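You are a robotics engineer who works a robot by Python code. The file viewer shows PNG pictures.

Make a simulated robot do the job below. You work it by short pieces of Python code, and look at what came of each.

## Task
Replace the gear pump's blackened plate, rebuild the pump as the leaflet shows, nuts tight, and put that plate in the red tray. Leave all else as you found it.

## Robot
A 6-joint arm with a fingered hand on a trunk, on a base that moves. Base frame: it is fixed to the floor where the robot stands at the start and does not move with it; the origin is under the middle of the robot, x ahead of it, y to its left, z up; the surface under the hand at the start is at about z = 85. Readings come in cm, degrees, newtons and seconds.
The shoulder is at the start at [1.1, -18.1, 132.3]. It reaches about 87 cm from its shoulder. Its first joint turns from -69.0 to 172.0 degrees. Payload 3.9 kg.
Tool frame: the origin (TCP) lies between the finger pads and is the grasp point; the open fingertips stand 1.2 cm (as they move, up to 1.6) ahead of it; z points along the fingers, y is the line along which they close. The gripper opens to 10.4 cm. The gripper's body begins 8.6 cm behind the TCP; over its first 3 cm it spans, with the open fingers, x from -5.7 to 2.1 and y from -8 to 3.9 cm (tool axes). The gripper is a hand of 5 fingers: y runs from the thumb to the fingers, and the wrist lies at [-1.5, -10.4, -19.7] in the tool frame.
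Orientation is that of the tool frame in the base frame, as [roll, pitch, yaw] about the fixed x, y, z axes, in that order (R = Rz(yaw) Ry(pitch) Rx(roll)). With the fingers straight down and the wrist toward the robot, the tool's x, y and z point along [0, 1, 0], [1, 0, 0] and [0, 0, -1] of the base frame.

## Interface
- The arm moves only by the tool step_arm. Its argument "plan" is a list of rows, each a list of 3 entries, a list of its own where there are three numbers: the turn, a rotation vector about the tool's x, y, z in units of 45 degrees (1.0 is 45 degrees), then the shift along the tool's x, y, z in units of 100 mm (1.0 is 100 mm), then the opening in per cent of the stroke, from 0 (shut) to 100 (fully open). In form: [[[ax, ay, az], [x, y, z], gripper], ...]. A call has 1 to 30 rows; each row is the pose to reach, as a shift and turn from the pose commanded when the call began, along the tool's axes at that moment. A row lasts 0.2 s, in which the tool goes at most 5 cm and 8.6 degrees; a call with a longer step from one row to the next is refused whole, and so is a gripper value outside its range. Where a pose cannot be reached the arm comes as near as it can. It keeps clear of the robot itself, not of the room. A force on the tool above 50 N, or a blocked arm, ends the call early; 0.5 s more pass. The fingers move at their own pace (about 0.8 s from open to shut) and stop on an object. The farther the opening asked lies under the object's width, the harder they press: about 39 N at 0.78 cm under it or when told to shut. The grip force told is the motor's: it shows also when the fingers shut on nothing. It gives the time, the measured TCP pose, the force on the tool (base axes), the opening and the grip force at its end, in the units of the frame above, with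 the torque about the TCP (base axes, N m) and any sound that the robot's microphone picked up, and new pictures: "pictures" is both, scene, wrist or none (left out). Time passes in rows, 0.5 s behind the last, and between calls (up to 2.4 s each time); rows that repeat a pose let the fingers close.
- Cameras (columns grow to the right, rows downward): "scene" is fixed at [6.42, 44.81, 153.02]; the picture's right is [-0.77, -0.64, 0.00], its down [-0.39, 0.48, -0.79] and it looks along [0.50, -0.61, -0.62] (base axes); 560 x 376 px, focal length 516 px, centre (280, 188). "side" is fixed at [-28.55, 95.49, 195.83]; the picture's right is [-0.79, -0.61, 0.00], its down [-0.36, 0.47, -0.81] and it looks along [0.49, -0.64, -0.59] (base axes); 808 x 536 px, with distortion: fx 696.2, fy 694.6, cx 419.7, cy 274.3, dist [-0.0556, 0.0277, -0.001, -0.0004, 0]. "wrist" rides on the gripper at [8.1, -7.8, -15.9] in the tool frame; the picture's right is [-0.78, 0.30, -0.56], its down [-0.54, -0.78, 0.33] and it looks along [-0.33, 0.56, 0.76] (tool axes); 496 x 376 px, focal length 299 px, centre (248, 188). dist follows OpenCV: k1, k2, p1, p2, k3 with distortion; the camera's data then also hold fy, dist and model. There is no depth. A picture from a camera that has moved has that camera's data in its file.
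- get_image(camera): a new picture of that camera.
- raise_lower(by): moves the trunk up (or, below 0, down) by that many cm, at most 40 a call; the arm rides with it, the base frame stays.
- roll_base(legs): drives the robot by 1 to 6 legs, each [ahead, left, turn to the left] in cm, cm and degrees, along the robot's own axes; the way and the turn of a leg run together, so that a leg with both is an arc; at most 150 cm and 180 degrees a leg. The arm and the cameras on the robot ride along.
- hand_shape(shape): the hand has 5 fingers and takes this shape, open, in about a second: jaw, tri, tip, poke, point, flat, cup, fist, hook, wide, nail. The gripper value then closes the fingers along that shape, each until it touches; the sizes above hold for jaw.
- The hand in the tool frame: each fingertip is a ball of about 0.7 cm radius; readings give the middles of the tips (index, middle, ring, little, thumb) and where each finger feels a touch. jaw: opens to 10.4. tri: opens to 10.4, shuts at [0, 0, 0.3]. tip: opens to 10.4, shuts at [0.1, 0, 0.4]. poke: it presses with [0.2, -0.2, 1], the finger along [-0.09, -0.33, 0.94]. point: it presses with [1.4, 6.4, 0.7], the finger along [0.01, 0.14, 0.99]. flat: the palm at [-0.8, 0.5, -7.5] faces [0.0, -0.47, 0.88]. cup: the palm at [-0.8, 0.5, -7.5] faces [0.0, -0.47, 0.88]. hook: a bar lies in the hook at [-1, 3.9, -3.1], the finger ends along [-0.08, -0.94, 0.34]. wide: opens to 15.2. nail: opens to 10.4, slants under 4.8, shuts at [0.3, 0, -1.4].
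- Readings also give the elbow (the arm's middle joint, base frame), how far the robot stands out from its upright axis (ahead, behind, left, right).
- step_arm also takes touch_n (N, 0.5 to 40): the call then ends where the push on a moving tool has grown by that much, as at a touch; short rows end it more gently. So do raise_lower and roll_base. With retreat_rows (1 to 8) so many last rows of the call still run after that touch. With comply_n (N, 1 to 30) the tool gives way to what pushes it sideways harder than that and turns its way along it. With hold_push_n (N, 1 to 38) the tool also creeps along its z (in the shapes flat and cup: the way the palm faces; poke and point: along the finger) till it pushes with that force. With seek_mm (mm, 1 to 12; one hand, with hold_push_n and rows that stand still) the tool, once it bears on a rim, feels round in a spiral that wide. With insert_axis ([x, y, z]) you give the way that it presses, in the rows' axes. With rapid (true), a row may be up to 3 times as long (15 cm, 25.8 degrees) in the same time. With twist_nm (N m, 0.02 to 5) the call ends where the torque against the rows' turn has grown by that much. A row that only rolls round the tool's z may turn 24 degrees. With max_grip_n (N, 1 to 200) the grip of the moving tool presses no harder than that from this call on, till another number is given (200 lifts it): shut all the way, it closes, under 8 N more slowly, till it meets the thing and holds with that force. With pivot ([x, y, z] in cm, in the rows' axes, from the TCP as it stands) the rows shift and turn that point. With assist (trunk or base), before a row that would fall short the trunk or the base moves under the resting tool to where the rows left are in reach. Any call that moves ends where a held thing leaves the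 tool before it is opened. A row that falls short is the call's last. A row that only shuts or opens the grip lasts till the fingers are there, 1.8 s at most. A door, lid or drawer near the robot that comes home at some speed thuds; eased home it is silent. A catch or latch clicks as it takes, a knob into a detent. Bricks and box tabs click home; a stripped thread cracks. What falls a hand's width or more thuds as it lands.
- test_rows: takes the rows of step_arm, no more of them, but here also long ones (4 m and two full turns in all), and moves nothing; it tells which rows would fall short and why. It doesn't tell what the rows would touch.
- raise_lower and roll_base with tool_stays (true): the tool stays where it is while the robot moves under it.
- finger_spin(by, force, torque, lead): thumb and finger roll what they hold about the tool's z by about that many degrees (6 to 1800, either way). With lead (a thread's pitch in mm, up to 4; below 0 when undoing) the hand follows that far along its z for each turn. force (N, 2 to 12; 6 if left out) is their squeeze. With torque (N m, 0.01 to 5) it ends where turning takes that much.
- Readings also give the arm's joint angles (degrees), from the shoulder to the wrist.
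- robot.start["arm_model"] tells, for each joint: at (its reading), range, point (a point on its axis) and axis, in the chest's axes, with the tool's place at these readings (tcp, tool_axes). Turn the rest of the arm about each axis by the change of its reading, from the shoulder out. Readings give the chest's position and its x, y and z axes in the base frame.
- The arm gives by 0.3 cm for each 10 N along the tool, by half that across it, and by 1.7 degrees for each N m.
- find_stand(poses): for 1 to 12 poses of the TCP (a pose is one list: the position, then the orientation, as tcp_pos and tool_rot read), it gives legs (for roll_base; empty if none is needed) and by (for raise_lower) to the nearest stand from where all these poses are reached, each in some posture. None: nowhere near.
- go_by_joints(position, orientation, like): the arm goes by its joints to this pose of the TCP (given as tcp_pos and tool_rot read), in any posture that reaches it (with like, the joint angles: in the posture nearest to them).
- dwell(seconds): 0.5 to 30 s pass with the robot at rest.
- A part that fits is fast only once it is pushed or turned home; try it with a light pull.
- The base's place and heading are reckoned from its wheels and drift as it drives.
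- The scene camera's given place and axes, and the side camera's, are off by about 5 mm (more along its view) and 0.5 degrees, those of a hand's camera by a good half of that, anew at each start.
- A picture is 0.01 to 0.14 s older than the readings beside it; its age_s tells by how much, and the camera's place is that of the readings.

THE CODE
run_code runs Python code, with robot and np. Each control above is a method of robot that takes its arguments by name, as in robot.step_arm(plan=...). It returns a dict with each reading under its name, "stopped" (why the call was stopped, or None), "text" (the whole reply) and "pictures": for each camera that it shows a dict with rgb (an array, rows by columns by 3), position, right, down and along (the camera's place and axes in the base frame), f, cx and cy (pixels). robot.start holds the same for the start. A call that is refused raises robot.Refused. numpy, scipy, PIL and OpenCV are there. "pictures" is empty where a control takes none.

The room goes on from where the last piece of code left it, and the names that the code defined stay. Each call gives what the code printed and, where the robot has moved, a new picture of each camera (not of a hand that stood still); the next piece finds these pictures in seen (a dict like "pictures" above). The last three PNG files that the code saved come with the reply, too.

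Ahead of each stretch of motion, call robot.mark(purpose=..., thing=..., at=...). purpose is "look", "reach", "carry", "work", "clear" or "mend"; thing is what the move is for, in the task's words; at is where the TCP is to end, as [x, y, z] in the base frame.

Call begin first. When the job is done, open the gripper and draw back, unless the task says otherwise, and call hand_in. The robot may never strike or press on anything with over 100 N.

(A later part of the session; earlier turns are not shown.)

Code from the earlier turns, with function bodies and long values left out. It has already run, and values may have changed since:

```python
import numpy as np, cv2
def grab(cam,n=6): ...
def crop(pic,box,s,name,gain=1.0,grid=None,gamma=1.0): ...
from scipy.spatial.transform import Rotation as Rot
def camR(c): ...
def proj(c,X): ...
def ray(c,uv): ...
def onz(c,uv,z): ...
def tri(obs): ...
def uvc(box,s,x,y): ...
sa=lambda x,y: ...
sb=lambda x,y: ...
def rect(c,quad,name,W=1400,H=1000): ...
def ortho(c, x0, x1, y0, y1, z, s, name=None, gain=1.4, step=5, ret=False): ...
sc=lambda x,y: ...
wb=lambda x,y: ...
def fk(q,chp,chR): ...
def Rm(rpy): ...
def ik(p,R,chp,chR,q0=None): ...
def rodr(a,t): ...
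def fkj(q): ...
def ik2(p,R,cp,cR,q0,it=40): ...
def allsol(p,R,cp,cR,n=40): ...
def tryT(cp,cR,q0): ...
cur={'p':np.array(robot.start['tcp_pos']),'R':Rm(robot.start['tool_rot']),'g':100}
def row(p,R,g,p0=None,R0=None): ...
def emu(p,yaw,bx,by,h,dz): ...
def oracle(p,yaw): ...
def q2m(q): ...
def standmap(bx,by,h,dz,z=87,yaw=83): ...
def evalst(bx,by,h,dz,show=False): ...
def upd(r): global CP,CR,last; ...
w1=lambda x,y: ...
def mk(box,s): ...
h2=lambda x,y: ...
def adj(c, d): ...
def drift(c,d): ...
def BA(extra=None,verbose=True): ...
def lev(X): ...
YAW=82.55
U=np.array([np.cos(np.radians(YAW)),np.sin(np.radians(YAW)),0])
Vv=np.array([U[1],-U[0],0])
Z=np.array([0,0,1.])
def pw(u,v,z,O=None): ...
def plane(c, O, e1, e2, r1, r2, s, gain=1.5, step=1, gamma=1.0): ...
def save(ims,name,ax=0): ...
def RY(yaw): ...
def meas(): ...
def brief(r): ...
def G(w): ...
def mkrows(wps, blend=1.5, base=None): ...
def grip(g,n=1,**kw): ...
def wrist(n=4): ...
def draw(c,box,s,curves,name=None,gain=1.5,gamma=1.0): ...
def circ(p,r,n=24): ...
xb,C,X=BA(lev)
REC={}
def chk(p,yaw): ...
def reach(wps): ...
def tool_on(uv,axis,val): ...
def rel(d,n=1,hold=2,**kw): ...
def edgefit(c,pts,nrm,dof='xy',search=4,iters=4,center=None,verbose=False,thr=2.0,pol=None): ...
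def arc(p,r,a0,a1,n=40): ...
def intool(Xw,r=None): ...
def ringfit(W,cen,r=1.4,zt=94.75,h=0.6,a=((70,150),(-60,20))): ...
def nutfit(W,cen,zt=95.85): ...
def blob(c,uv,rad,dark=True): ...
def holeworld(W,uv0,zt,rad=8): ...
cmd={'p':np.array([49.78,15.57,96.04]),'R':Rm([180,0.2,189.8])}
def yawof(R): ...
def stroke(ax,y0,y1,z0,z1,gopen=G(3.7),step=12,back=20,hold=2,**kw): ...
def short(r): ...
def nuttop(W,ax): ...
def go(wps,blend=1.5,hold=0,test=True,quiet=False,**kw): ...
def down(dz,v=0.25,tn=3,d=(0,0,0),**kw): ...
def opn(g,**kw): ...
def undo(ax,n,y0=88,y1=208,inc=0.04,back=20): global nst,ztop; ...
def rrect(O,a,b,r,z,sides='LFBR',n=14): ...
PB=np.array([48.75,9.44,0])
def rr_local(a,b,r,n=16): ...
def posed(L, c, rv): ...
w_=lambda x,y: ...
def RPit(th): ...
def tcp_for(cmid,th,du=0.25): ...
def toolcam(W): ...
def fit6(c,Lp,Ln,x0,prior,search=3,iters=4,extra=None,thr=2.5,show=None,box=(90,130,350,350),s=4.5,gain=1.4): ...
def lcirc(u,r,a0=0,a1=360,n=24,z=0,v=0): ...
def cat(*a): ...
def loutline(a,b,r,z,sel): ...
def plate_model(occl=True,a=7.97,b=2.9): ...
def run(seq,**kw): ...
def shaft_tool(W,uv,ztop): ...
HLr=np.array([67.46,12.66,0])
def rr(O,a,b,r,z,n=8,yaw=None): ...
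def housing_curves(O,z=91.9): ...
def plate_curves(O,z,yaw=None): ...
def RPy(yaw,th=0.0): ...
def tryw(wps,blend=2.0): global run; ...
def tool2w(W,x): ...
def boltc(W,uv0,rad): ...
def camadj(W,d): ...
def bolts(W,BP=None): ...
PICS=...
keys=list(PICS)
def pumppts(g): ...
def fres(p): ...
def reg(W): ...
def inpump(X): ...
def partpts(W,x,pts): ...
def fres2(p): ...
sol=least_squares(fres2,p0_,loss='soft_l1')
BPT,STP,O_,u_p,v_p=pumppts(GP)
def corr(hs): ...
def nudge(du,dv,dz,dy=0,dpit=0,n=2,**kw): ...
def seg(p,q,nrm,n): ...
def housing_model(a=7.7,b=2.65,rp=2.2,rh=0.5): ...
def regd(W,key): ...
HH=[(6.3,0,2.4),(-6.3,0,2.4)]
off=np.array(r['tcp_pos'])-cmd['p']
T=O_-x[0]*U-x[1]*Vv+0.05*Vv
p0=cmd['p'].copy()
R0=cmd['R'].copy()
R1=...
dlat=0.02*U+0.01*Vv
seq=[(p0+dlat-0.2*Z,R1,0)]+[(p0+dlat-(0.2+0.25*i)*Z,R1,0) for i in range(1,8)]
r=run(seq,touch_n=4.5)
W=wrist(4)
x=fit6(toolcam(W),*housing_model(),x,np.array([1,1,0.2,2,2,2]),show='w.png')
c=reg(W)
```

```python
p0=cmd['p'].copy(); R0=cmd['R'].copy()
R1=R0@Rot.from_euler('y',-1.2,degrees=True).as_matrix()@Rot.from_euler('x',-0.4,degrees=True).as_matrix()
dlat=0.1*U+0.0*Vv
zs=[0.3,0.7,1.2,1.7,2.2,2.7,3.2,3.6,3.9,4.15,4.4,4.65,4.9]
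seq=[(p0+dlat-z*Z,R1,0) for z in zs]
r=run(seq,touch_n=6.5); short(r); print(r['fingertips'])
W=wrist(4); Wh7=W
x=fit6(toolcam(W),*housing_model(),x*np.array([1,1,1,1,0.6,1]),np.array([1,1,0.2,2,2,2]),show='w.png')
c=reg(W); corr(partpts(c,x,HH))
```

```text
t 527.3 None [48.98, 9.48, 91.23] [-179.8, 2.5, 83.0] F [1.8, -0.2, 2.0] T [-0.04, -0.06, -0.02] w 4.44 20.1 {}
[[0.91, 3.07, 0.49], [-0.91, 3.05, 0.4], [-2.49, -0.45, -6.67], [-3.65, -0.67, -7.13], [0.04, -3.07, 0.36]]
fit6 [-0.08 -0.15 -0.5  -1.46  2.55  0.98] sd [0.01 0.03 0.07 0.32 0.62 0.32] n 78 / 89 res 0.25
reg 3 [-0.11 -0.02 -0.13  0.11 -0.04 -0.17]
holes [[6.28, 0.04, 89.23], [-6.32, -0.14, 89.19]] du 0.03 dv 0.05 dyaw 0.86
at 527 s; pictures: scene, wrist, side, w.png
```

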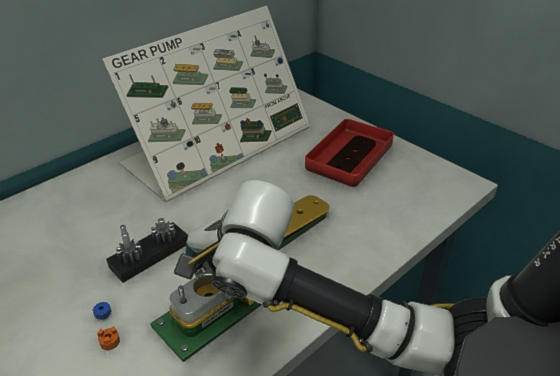

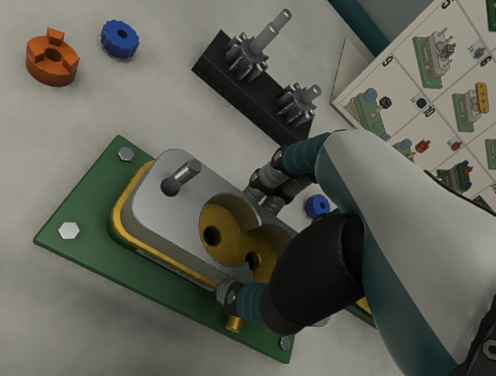

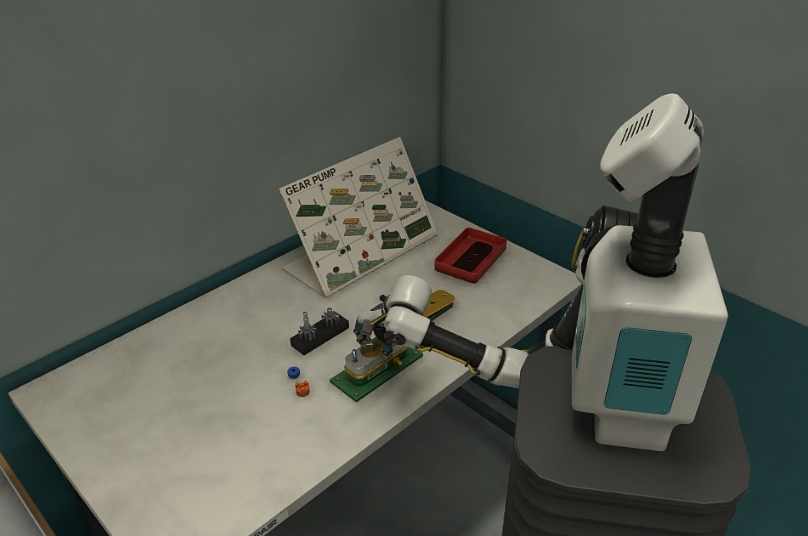

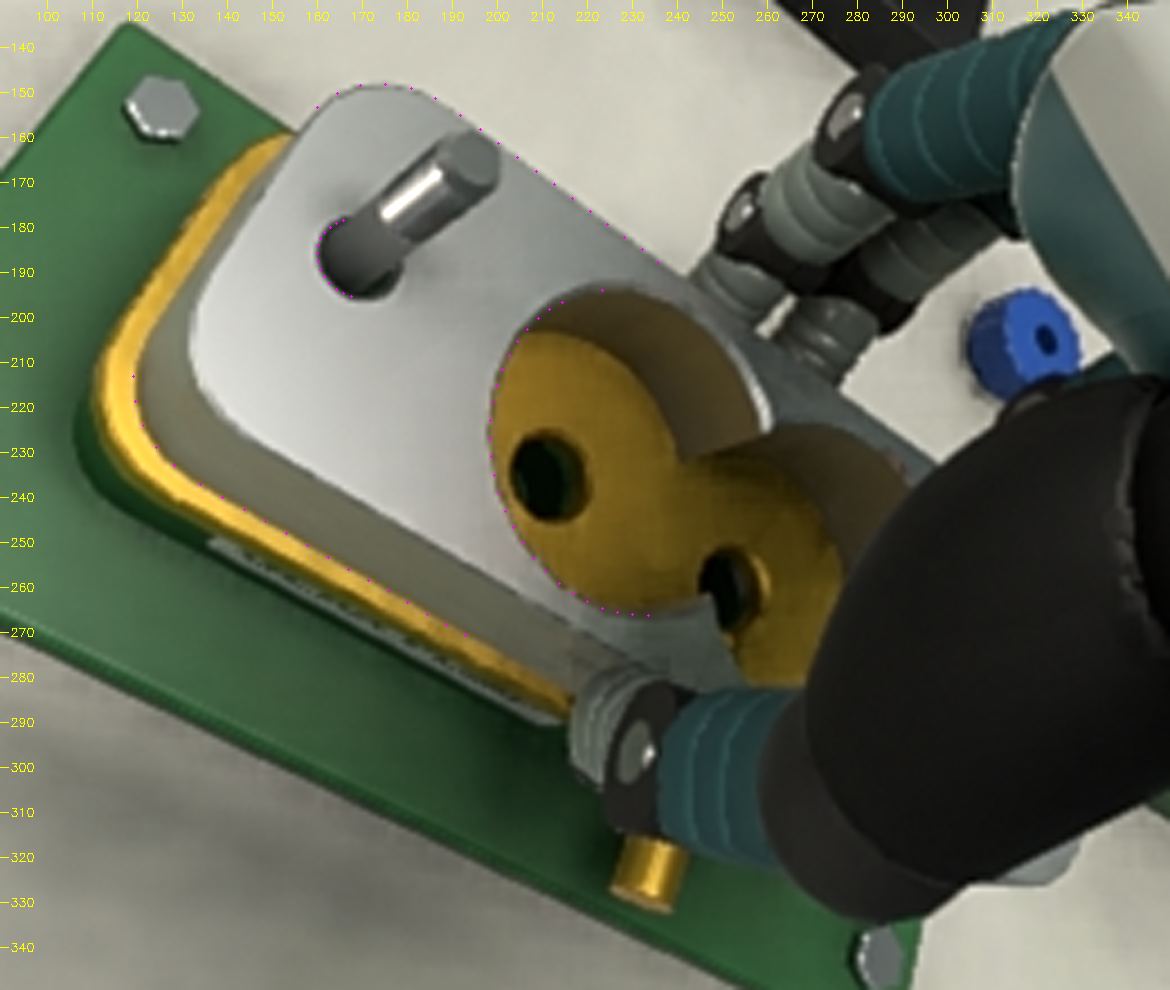

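```python
robot.mark(purpose='clear',thing='housing',at=list(pw(0,0,96)))
r=run([(cmd['p']+0.05*Z,cmd['R'],G(6.8))]); short(r)
W=wrist(4); Wh8=W
x=fit6(toolcam(W),*housing_model(),x,np.array([1,1,0.2,2,2,2]))
c=reg(W); corr(partpts(c,x,HH))
dp=REC['drv_park']; print(dp['p'],dp['meas2'], shaft_tool(dp['W2'],(265,236.8),94.7))
T=np.array([67.62,12.55,0])
p0=cmd['p'].copy()
r=go([(p0+4.0*Z,RY(YAW),None,1.6),(np.array([58,11,97.6]),RY(YAW),None,3.5),(T+97.6*Z,RY(YAW),None,3.5)],blend=1.5)
robot.mark(purpose='reach',thing='drive gear',at=list(T+92.55*Z))
r=robot.hand_shape(shape='tip'); upd(r); cur['g']=100
r=go([(T+94.4*Z,RY(YAW),G(2.85),0.8)])
W=wrist(3); Wd5=W
cvh=[circ(HLr+94.65*Z,0.45),circ(HLr+92.7*Z,0.6),circ(HLr+90*Z,0.6)]
a=draw(W,(180,180,320,320),6,cvh,'w.png')
```

```text
t 529.5 None [48.84, 9.42, 90.98] [-179.8, 2.5, 83.0] F [-0.3, -0.7, -0.9] T [-0.02, 0.0, -0.01] w 6.9 0.1 {}
fit6 [ 0.1  -0.03 -0.57  2.83 11.16 -2.75] sd [0.02 0.02 0.06 0.4  0.54 0.29] n 69 / 89 res 0.22
reg 2 [-0.08 -0.    0.01  0.    0.    0.02]
holes [[6.67, -0.57, 90.13], [-5.77, 0.09, 88.23]] du -0.44 dv 0.24 dyaw -2.99
[67.75 12.53 92.54] [67.55 12.43 92.55] [ 0.27 -0.19 -2.15]
t 532.2 None [67.42, 12.54, 97.59] [-179.8, 0.3, 82.3] F [0.3, 0.2, -0.1] T [-0.03, -0.01, 0.0] w 6.88 0.1 {}
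   meas-cmd [-0.2  -0.01 -0.01] touch None
t 535.4 None [67.43, 12.49, 94.16] [-179.8, 0.3, 82.3] F [0.6, -0.1, 0.2] T [0.03, 0.01, -0.02] w 3.17 0.0 {}
   meas-cmd [-0.19 -0.06 -0.24] touch None
at 535 s; pictures: scene, wrist, side, w.png
```

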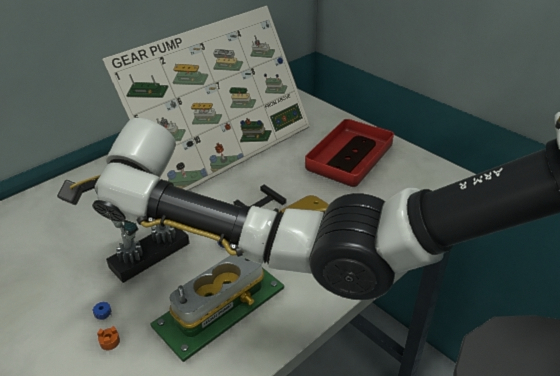

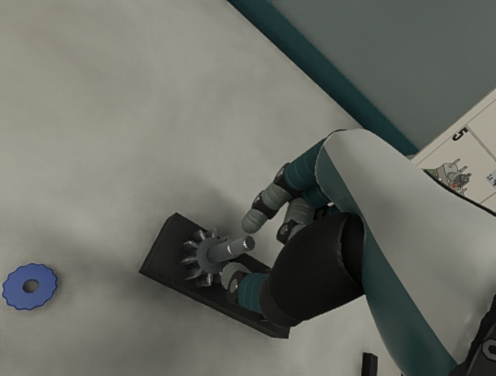

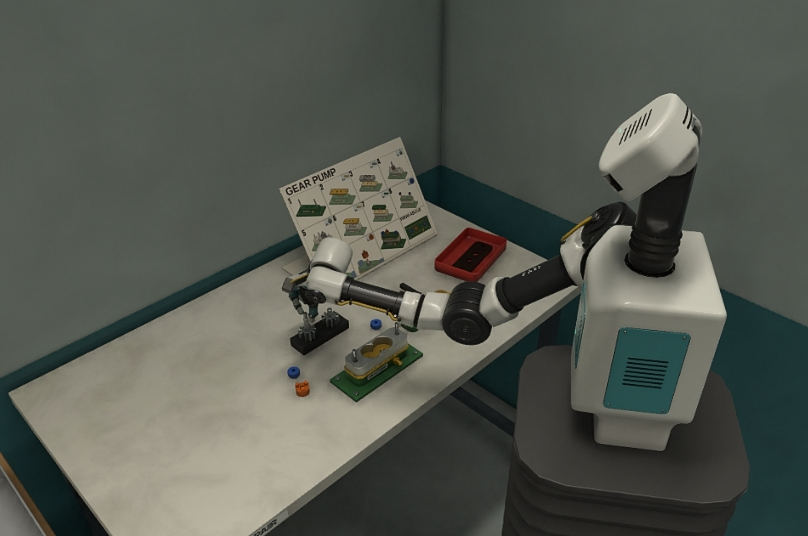

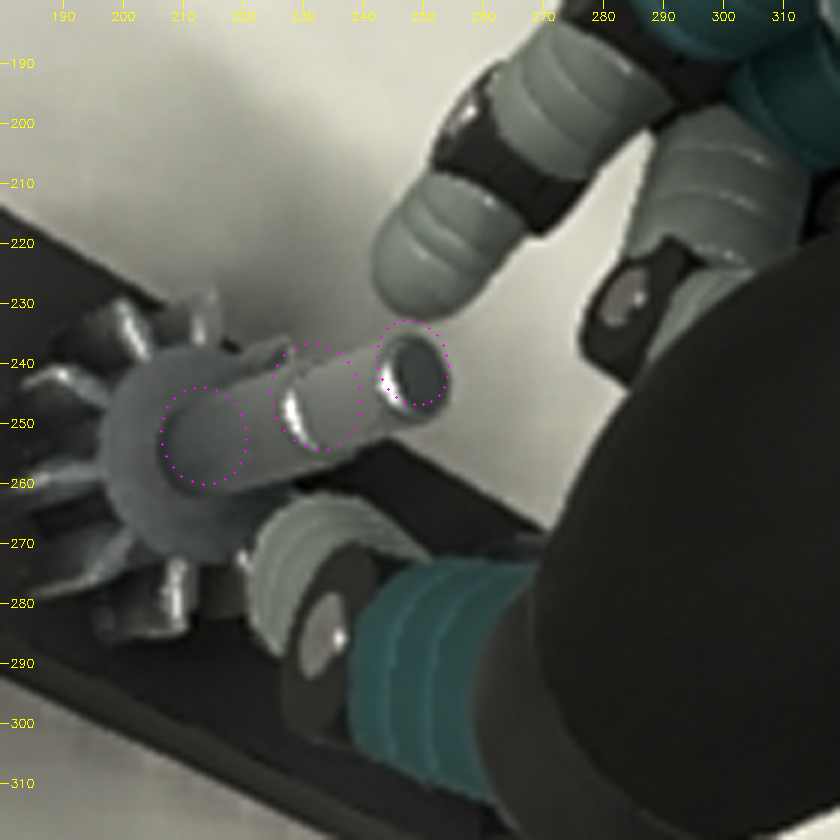

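```python
print(last['fingertips'])
print(shaft_tool(W,(249,241.7),94.68))
xx=fit6(toolcam(Wh8),*housing_model(),np.array([-0.05,-0.05,-0.85,-0.5,2.5,0.5]),np.array([1,1,0.15,1,1,1]),show='a.png')
c=reg(Wh8); corr(partpts(c,xx,HH))
S=adj(grab('scene',4),xb[6:12])
b=draw(S,(150,235,290,350),7,housing_curves(PB),'s.png',1.4)
```

```text
[[0.12, 1.49, 0.24], [-0.89, -0.48, -4.83], [-2.43, -0.69, -5.58], [-3.59, -0.82, -6.34], [0.0, -2.16, 0.25]]
[ 0.09 -0.1  -0.52]
fit6 [-0.11 -0.02 -0.83 -1.42  2.76  0.89] sd [0.01 0.03 0.06 0.28 0.52 0.27] n 78 / 89 res 0.24
reg 2 [-0.08 -0.    0.01  0.    0.    0.02]
holes [[6.21, 0.03, 89.45], [-6.39, -0.09, 89.39]] du 0.10 dv 0.03 dyaw 0.56
at 535 s; pictures: a.png, s.png
```

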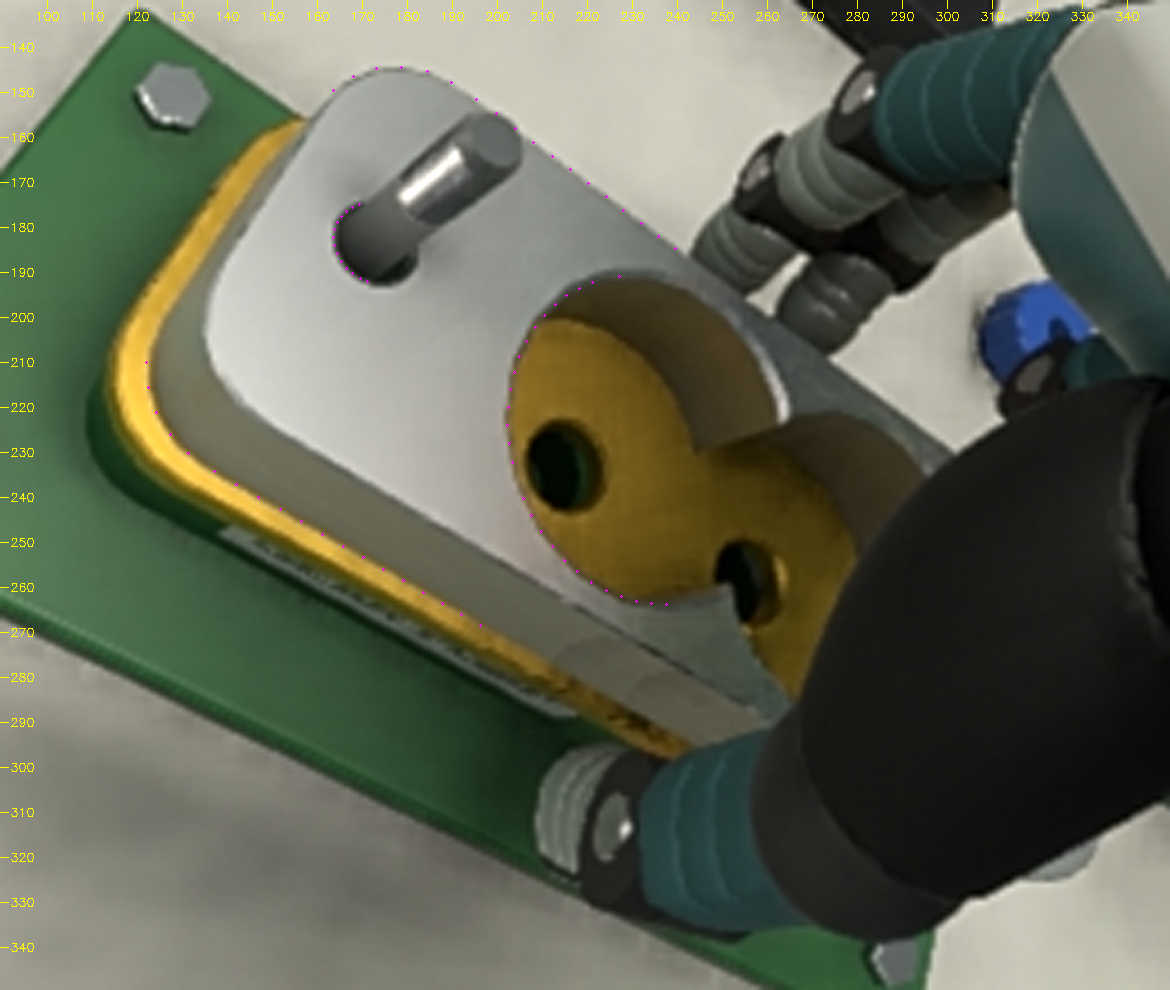

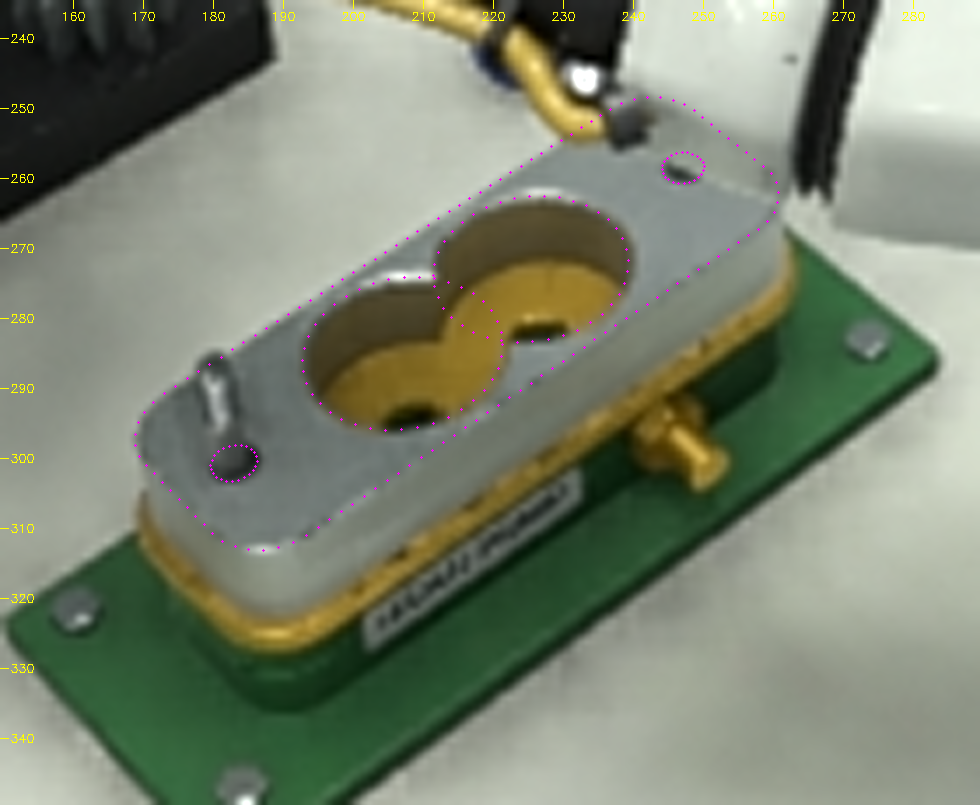

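```python
r=down(1.62,0.42,3,d=-0.05*U+0.1*Vv)
W=wrist(3); Wd6=W
a=crop(W,(180,180,320,320),6,'a.png',1.4,10)
r=run([(cmd['p'],cmd['R'],0)]*3,max_grip_n=6); short(r); print(r['fingertips'],r.get('touch'))
W=wrist(3); Wd7=W
a=crop(W,(180,180,320,320),6,'w.png',1.4,10)
```

```text
t 536.6 None [67.56, 12.35, 92.67] [-179.7, 0.3, 82.2] F [-0.5, -0.3, 0.1] T [-0.03, 0.03, -0.02] w 2.79 0.0 {}
   touch None
t 538.8 None [67.59, 12.36, 92.71] [-179.8, 0.3, 82.3] F [0.52, 0.02, -0.02] T [0.0, 0.03, -0.02] w 0.54 5.9 {}
[[0.07, 0.79, 0.53], [-0.9, -0.32, -5.58], [-2.48, -0.69, -6.45], [-3.61, -0.7, -6.91], [0.03, -1.37, 0.25]] [[0.11, 0.23, 0.48], None, None, None, [0.15, -0.75, 0.29]]
at 539 s; pictures: scene, wrist, side, a.png, w.png
```

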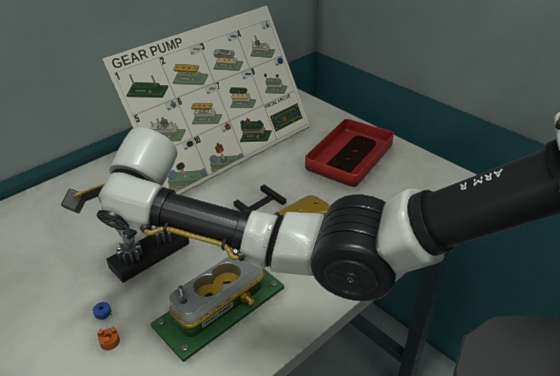

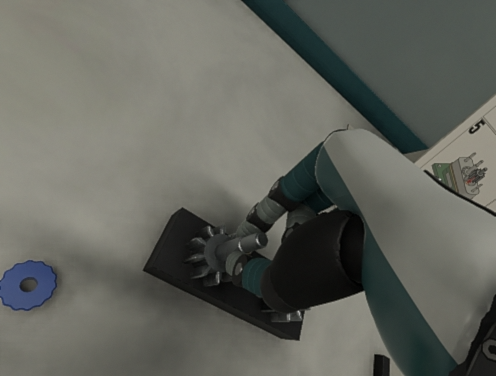

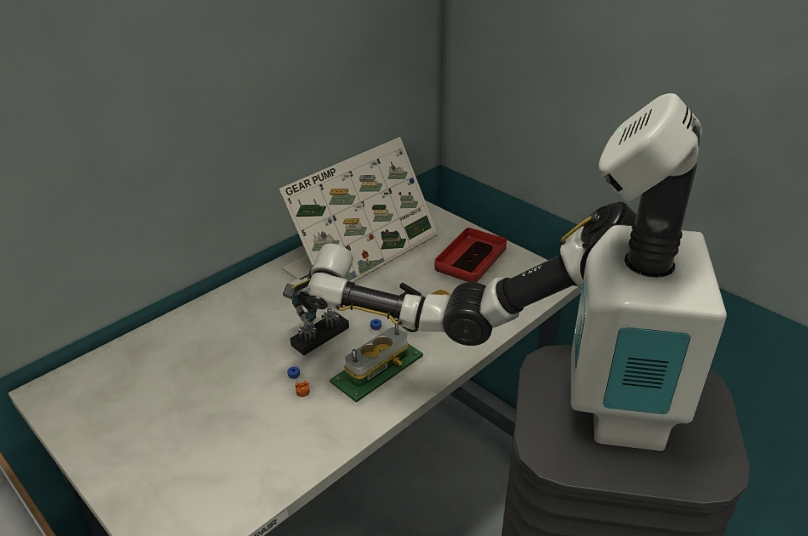

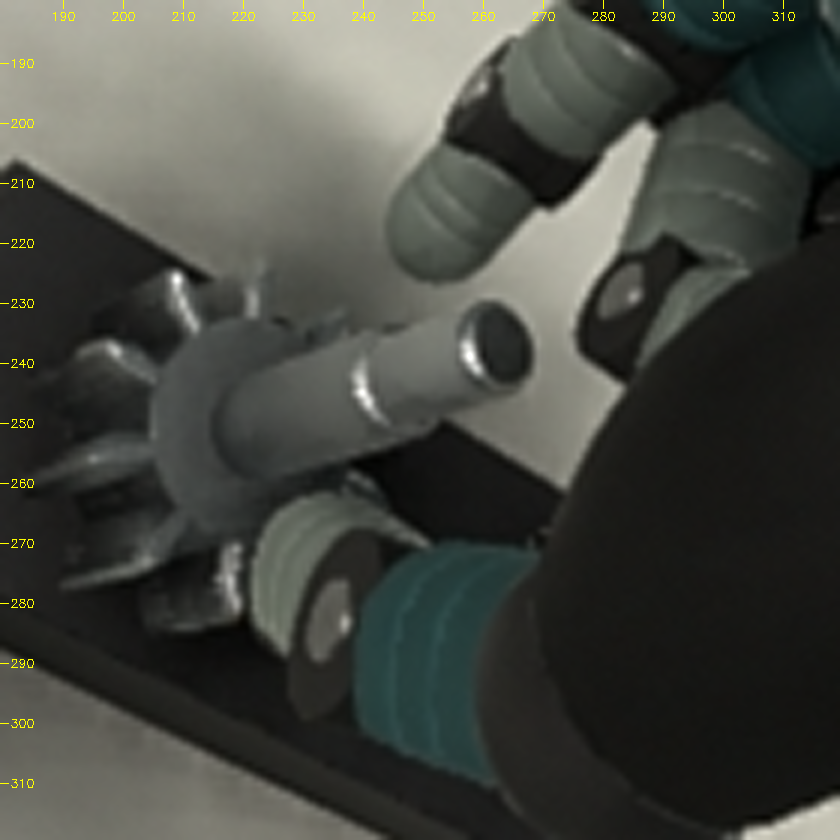

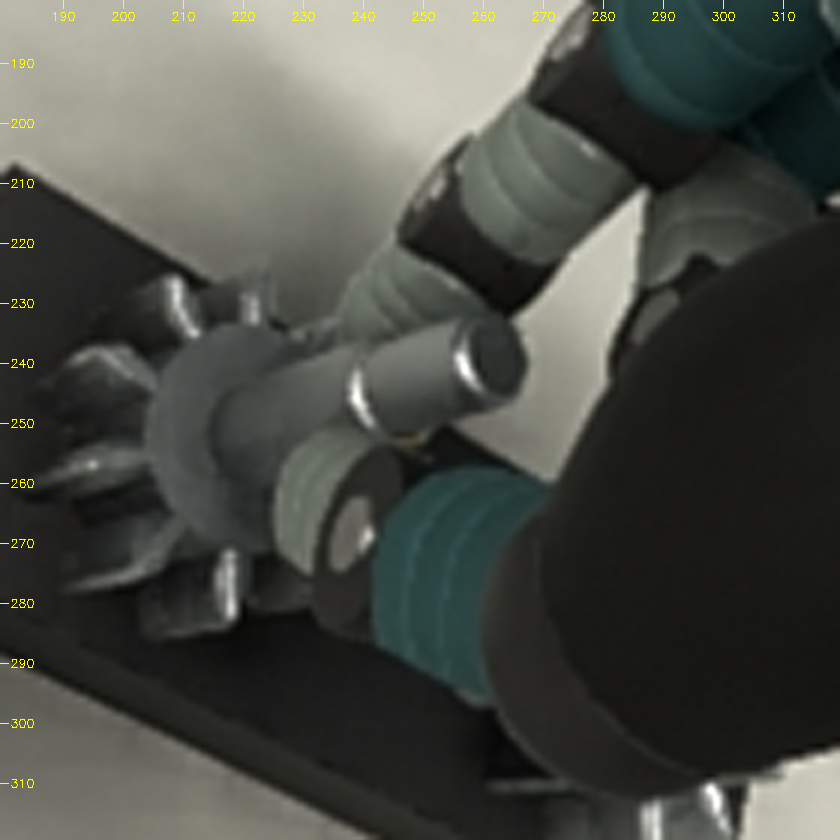

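```python
DRVp=O_+1.82*u_p+0.08*v_p
robot.mark(purpose='carry',thing='drive gear',at=list(DRVp+94.6*Z))
p0=cmd['p'].copy()
r=run([(p0+dz*Z,cmd['R'],0) for dz in [0.3,0.7,1.2,1.8,2.5,3.3]],touch_n=10); short(r); print(r['fingertips'])
if r['stopped'] is None and r['ft_force'][2]<-1.0:
    T=DRVp-0.22*U+0.27*Vv
    r=go([(np.array([p0[0]-1.5,p0[1],99.3]),None,None,1.5),(np.array([57,11.6,100.7]),None,None,2.4),(T+100.7*Z,None,None,2.2),(T+97.7*Z,None,None,0.9)],blend=1.3)
    print(r['fingertips'])
W=wrist(4); Wd8=W
c=reg(W)
cvp=[circ(DRVp+89.5*Z,0.69),circ(DRVp+91.9*Z,2.2,40)]
a=draw(c,(160,180,320,320),6,cvp,'w.png')
S=adj(grab('scene',4),xb[6:12])
b=crop(S,(170,225,270,325),9,'s.png',1.4,10)
```

```text
t 540.8 None [67.59, 12.47, 95.97] [-179.8, 0.3, 82.3] F [-0.3, -0.4, -1.6] T [-0.03, 0.04, -0.01] w 0.5 5.5 {}
[[0.07, 0.79, 0.53], [-0.88, -0.15, -5.91], [-2.45, -0.43, -6.54], [-3.73, -0.5, -7.16], [0.03, -1.37, 0.25]]
t 544.3 None [49.27, 10.91, 97.65] [-179.8, 0.4, 82.3] F [0.5, 0.0, -2.3] T [0.02, -0.02, -0.01] w 0.5 6.2 {}
   meas-cmd [-0.1  -0.06 -0.05] touch [[0.07, 0.27, 0.57], None, None, None, [0.07, -0.92, 0.24]]
[[0.07, 0.79, 0.53], [-0.88, -0.15, -5.91], [-2.45, -0.43, -6.54], [-3.73, -0.5, -7.16], [0.03, -1.37, 0.25]]
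reg 3 [ 0.06 -0.02 -0.04 -0.01 -0.02  0.07]
at 544 s; pictures: scene, wrist, side, w.png, s.png
```

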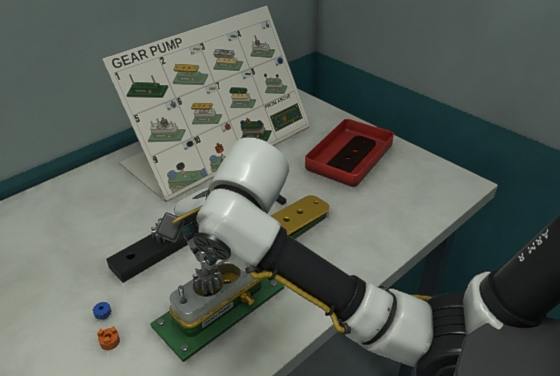

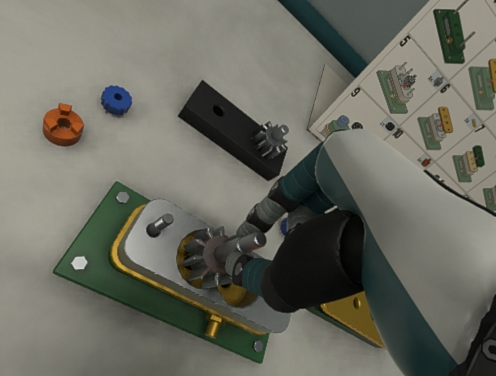

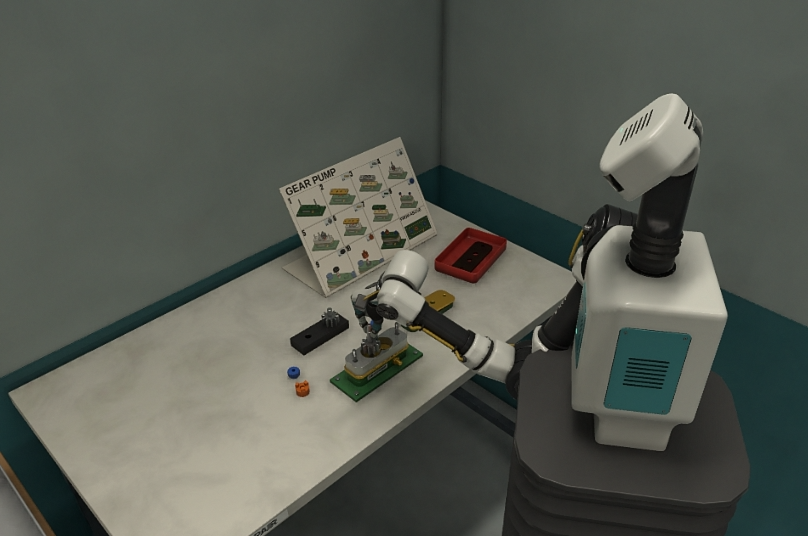

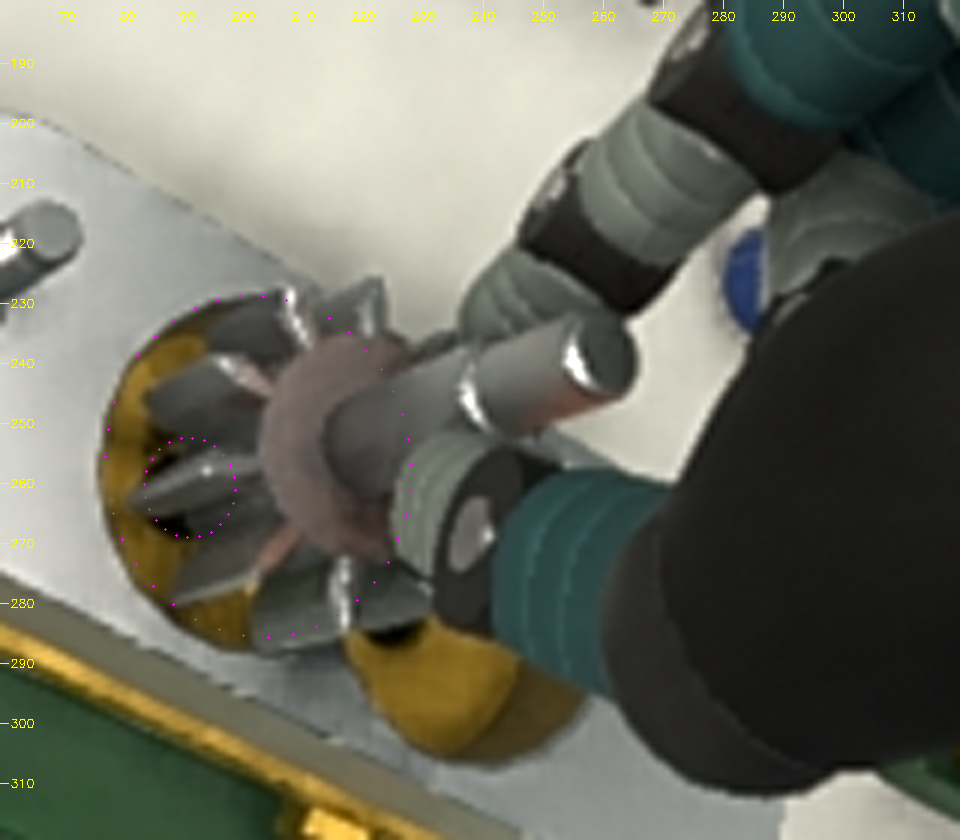

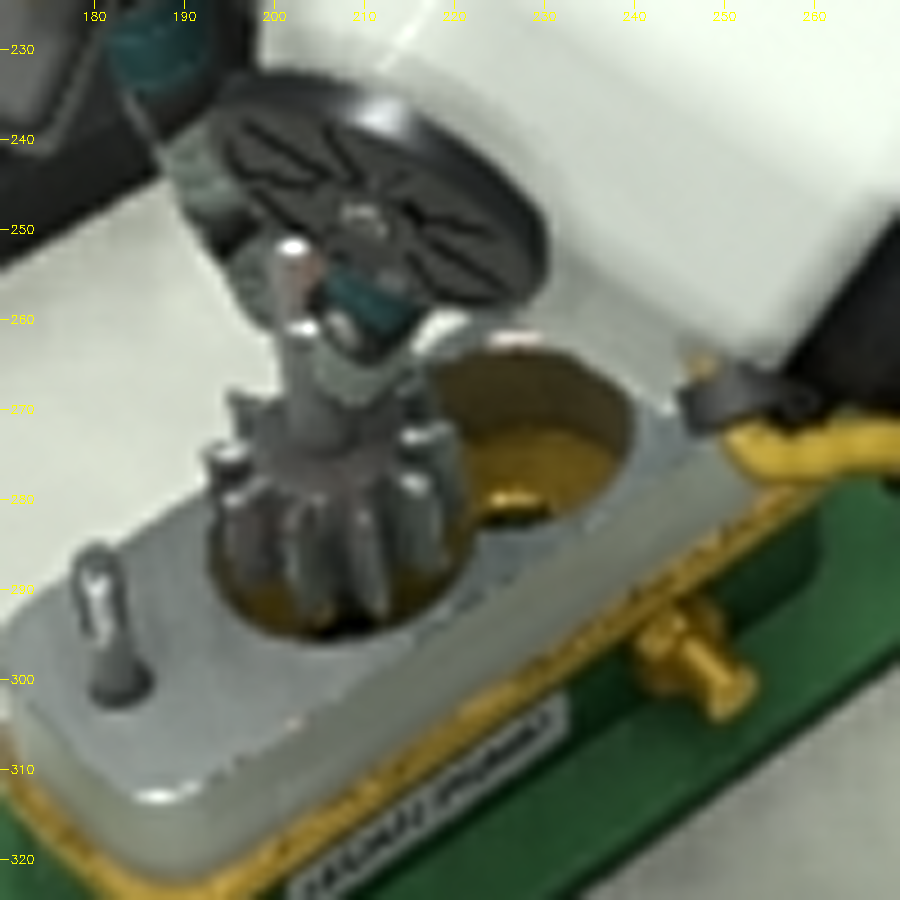

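```python
r=down(3.3,0.25,3.5,d=np.array([0.07,0.05,0]))
W=wrist(4); Wd9=W
c=reg(W)
a=draw(c,(160,180,320,320),6,cvp,'w.png')
S=adj(grab('scene',4),xb[6:12])
b=crop(S,(170,225,270,325),9,'s.png',1.4,10)
print(r['fingertips'])
```

```text
t 546.6 stopped in row 9: the force on the tool changed by as much as was asked; the commanded pose now lies on the row's line, as far along as the tool got [49.19, 10.71, 96.33] [-179.9, 0.4, 82.2] F [0.3, -4.9, 1.4] T [-0.03, 0.01, 0.0] w 0.42 6.0 {}
   touch [[0.23, -0.12, 0.2], None, None, None, None]
reg 3 [-0.02  0.06 -0.06  0.05 -0.02  0.02]
[[0.21, 0.08, 0.25], [-0.88, -0.15, -5.91], [-2.51, -0.41, -6.6], [-3.73, -0.5, -7.16], [-0.05, -0.8, 0.09]]
at 547 s; pictures: scene, wrist, side, w.png, s.png
```

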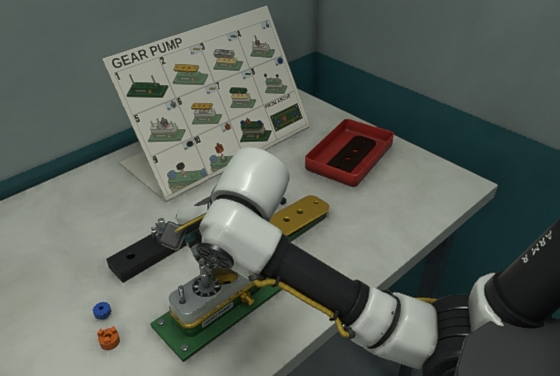

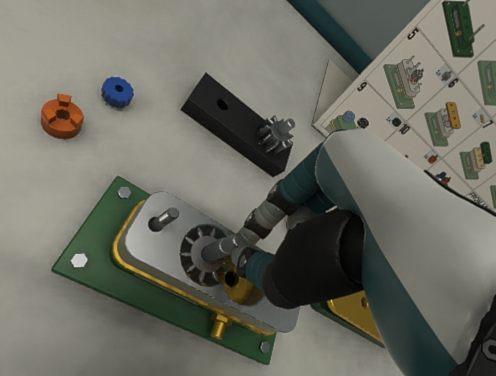

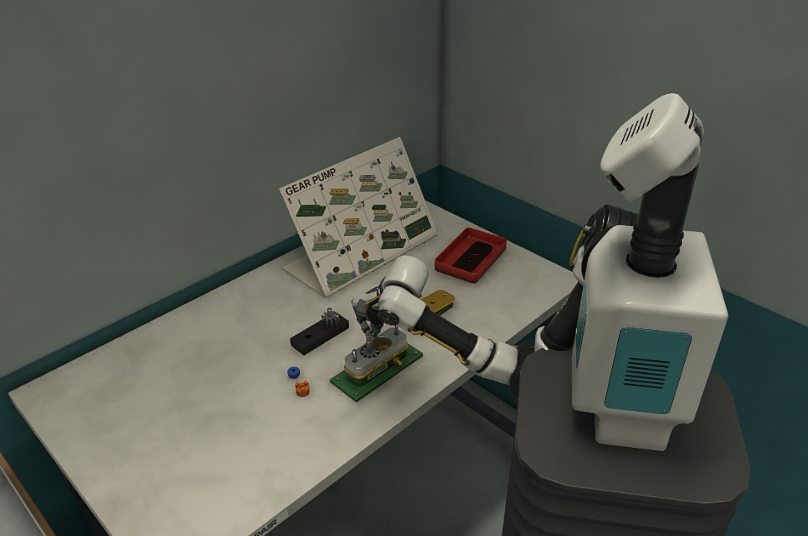

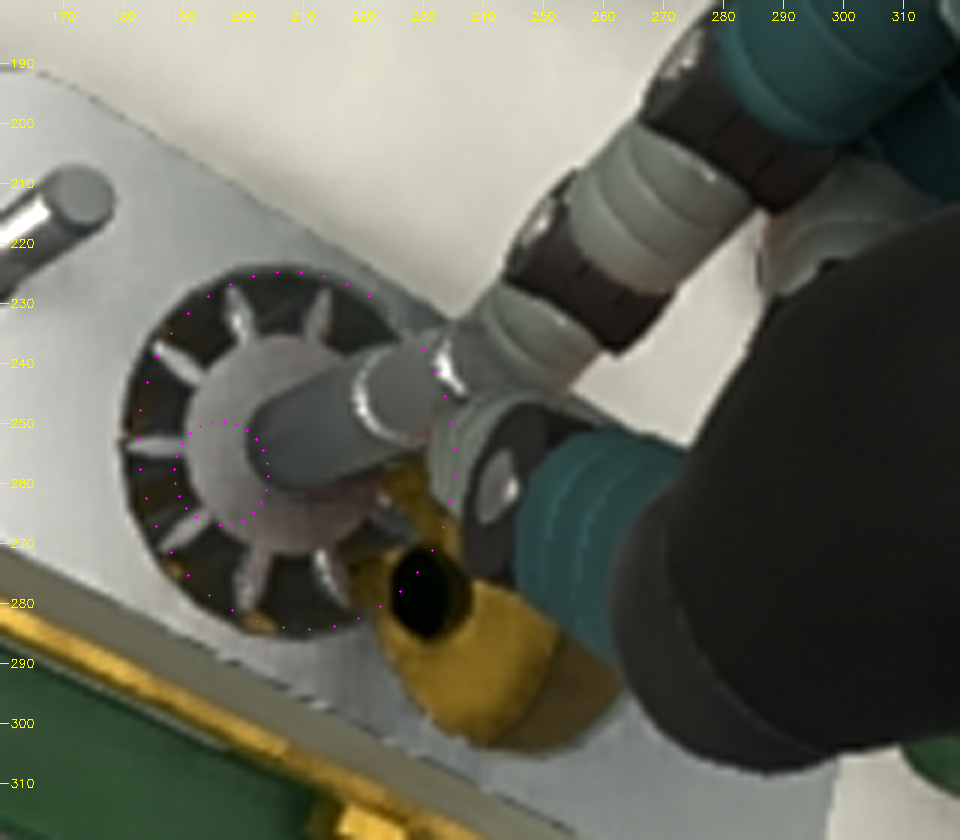

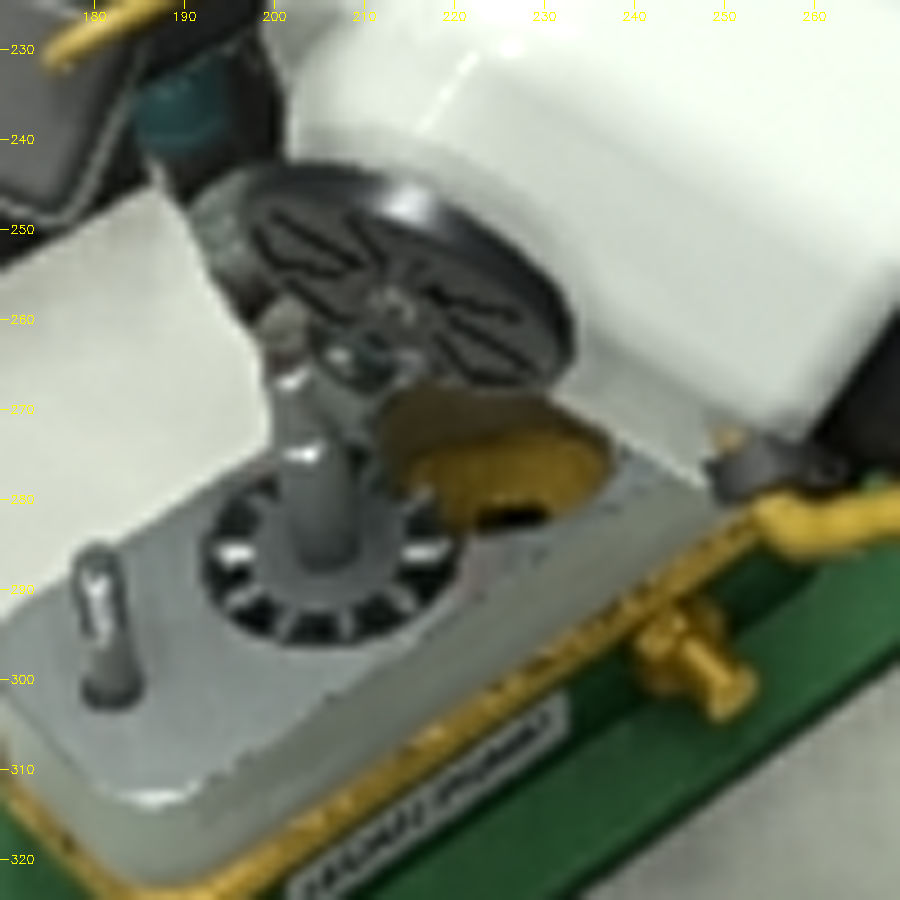

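```python
ip=REC['idl_park']
robot.mark(purpose='clear',thing='drive gear',at=list(cmd['p']+2.5*Z))
p0=cmd['p'].copy(); g=G(2.85)
r=run([(p0-0.1*U+0.1*Z,cmd['R'],g),(p0-0.1*U+1.2*Z,cmd['R'],g),(p0-0.1*U+2.3*Z,cmd['R'],g)]); short(r)
W=wrist(4); Wd10=W
c=reg(W)
a=draw(c,(160,200,270,300),9,[circ(DRVp+96.64*Z,0.45),circ(DRVp+91.9*Z,2.2,40),circ(DRVp+91.85*Z,1.35,40),circ(DRVp+94.7*Z,0.6)],'w.png')
S=adj(grab('scene',4),xb[6:12])
b=crop(S,(170,225,270,325),9,'s.png',1.4,10)
```

```text
t 547.7 None [49.1, 10.86, 98.5] [-179.8, 0.3, 82.3] F [-1.1, 0.2, 0.5] T [-0.02, 0.0, -0.01] w 2.87 0.0 {}
reg 3 [-0.09  0.1   0.02  0.01  0.03  0.07]
at 548 s; pictures: scene, wrist, side, w.png, s.png
```

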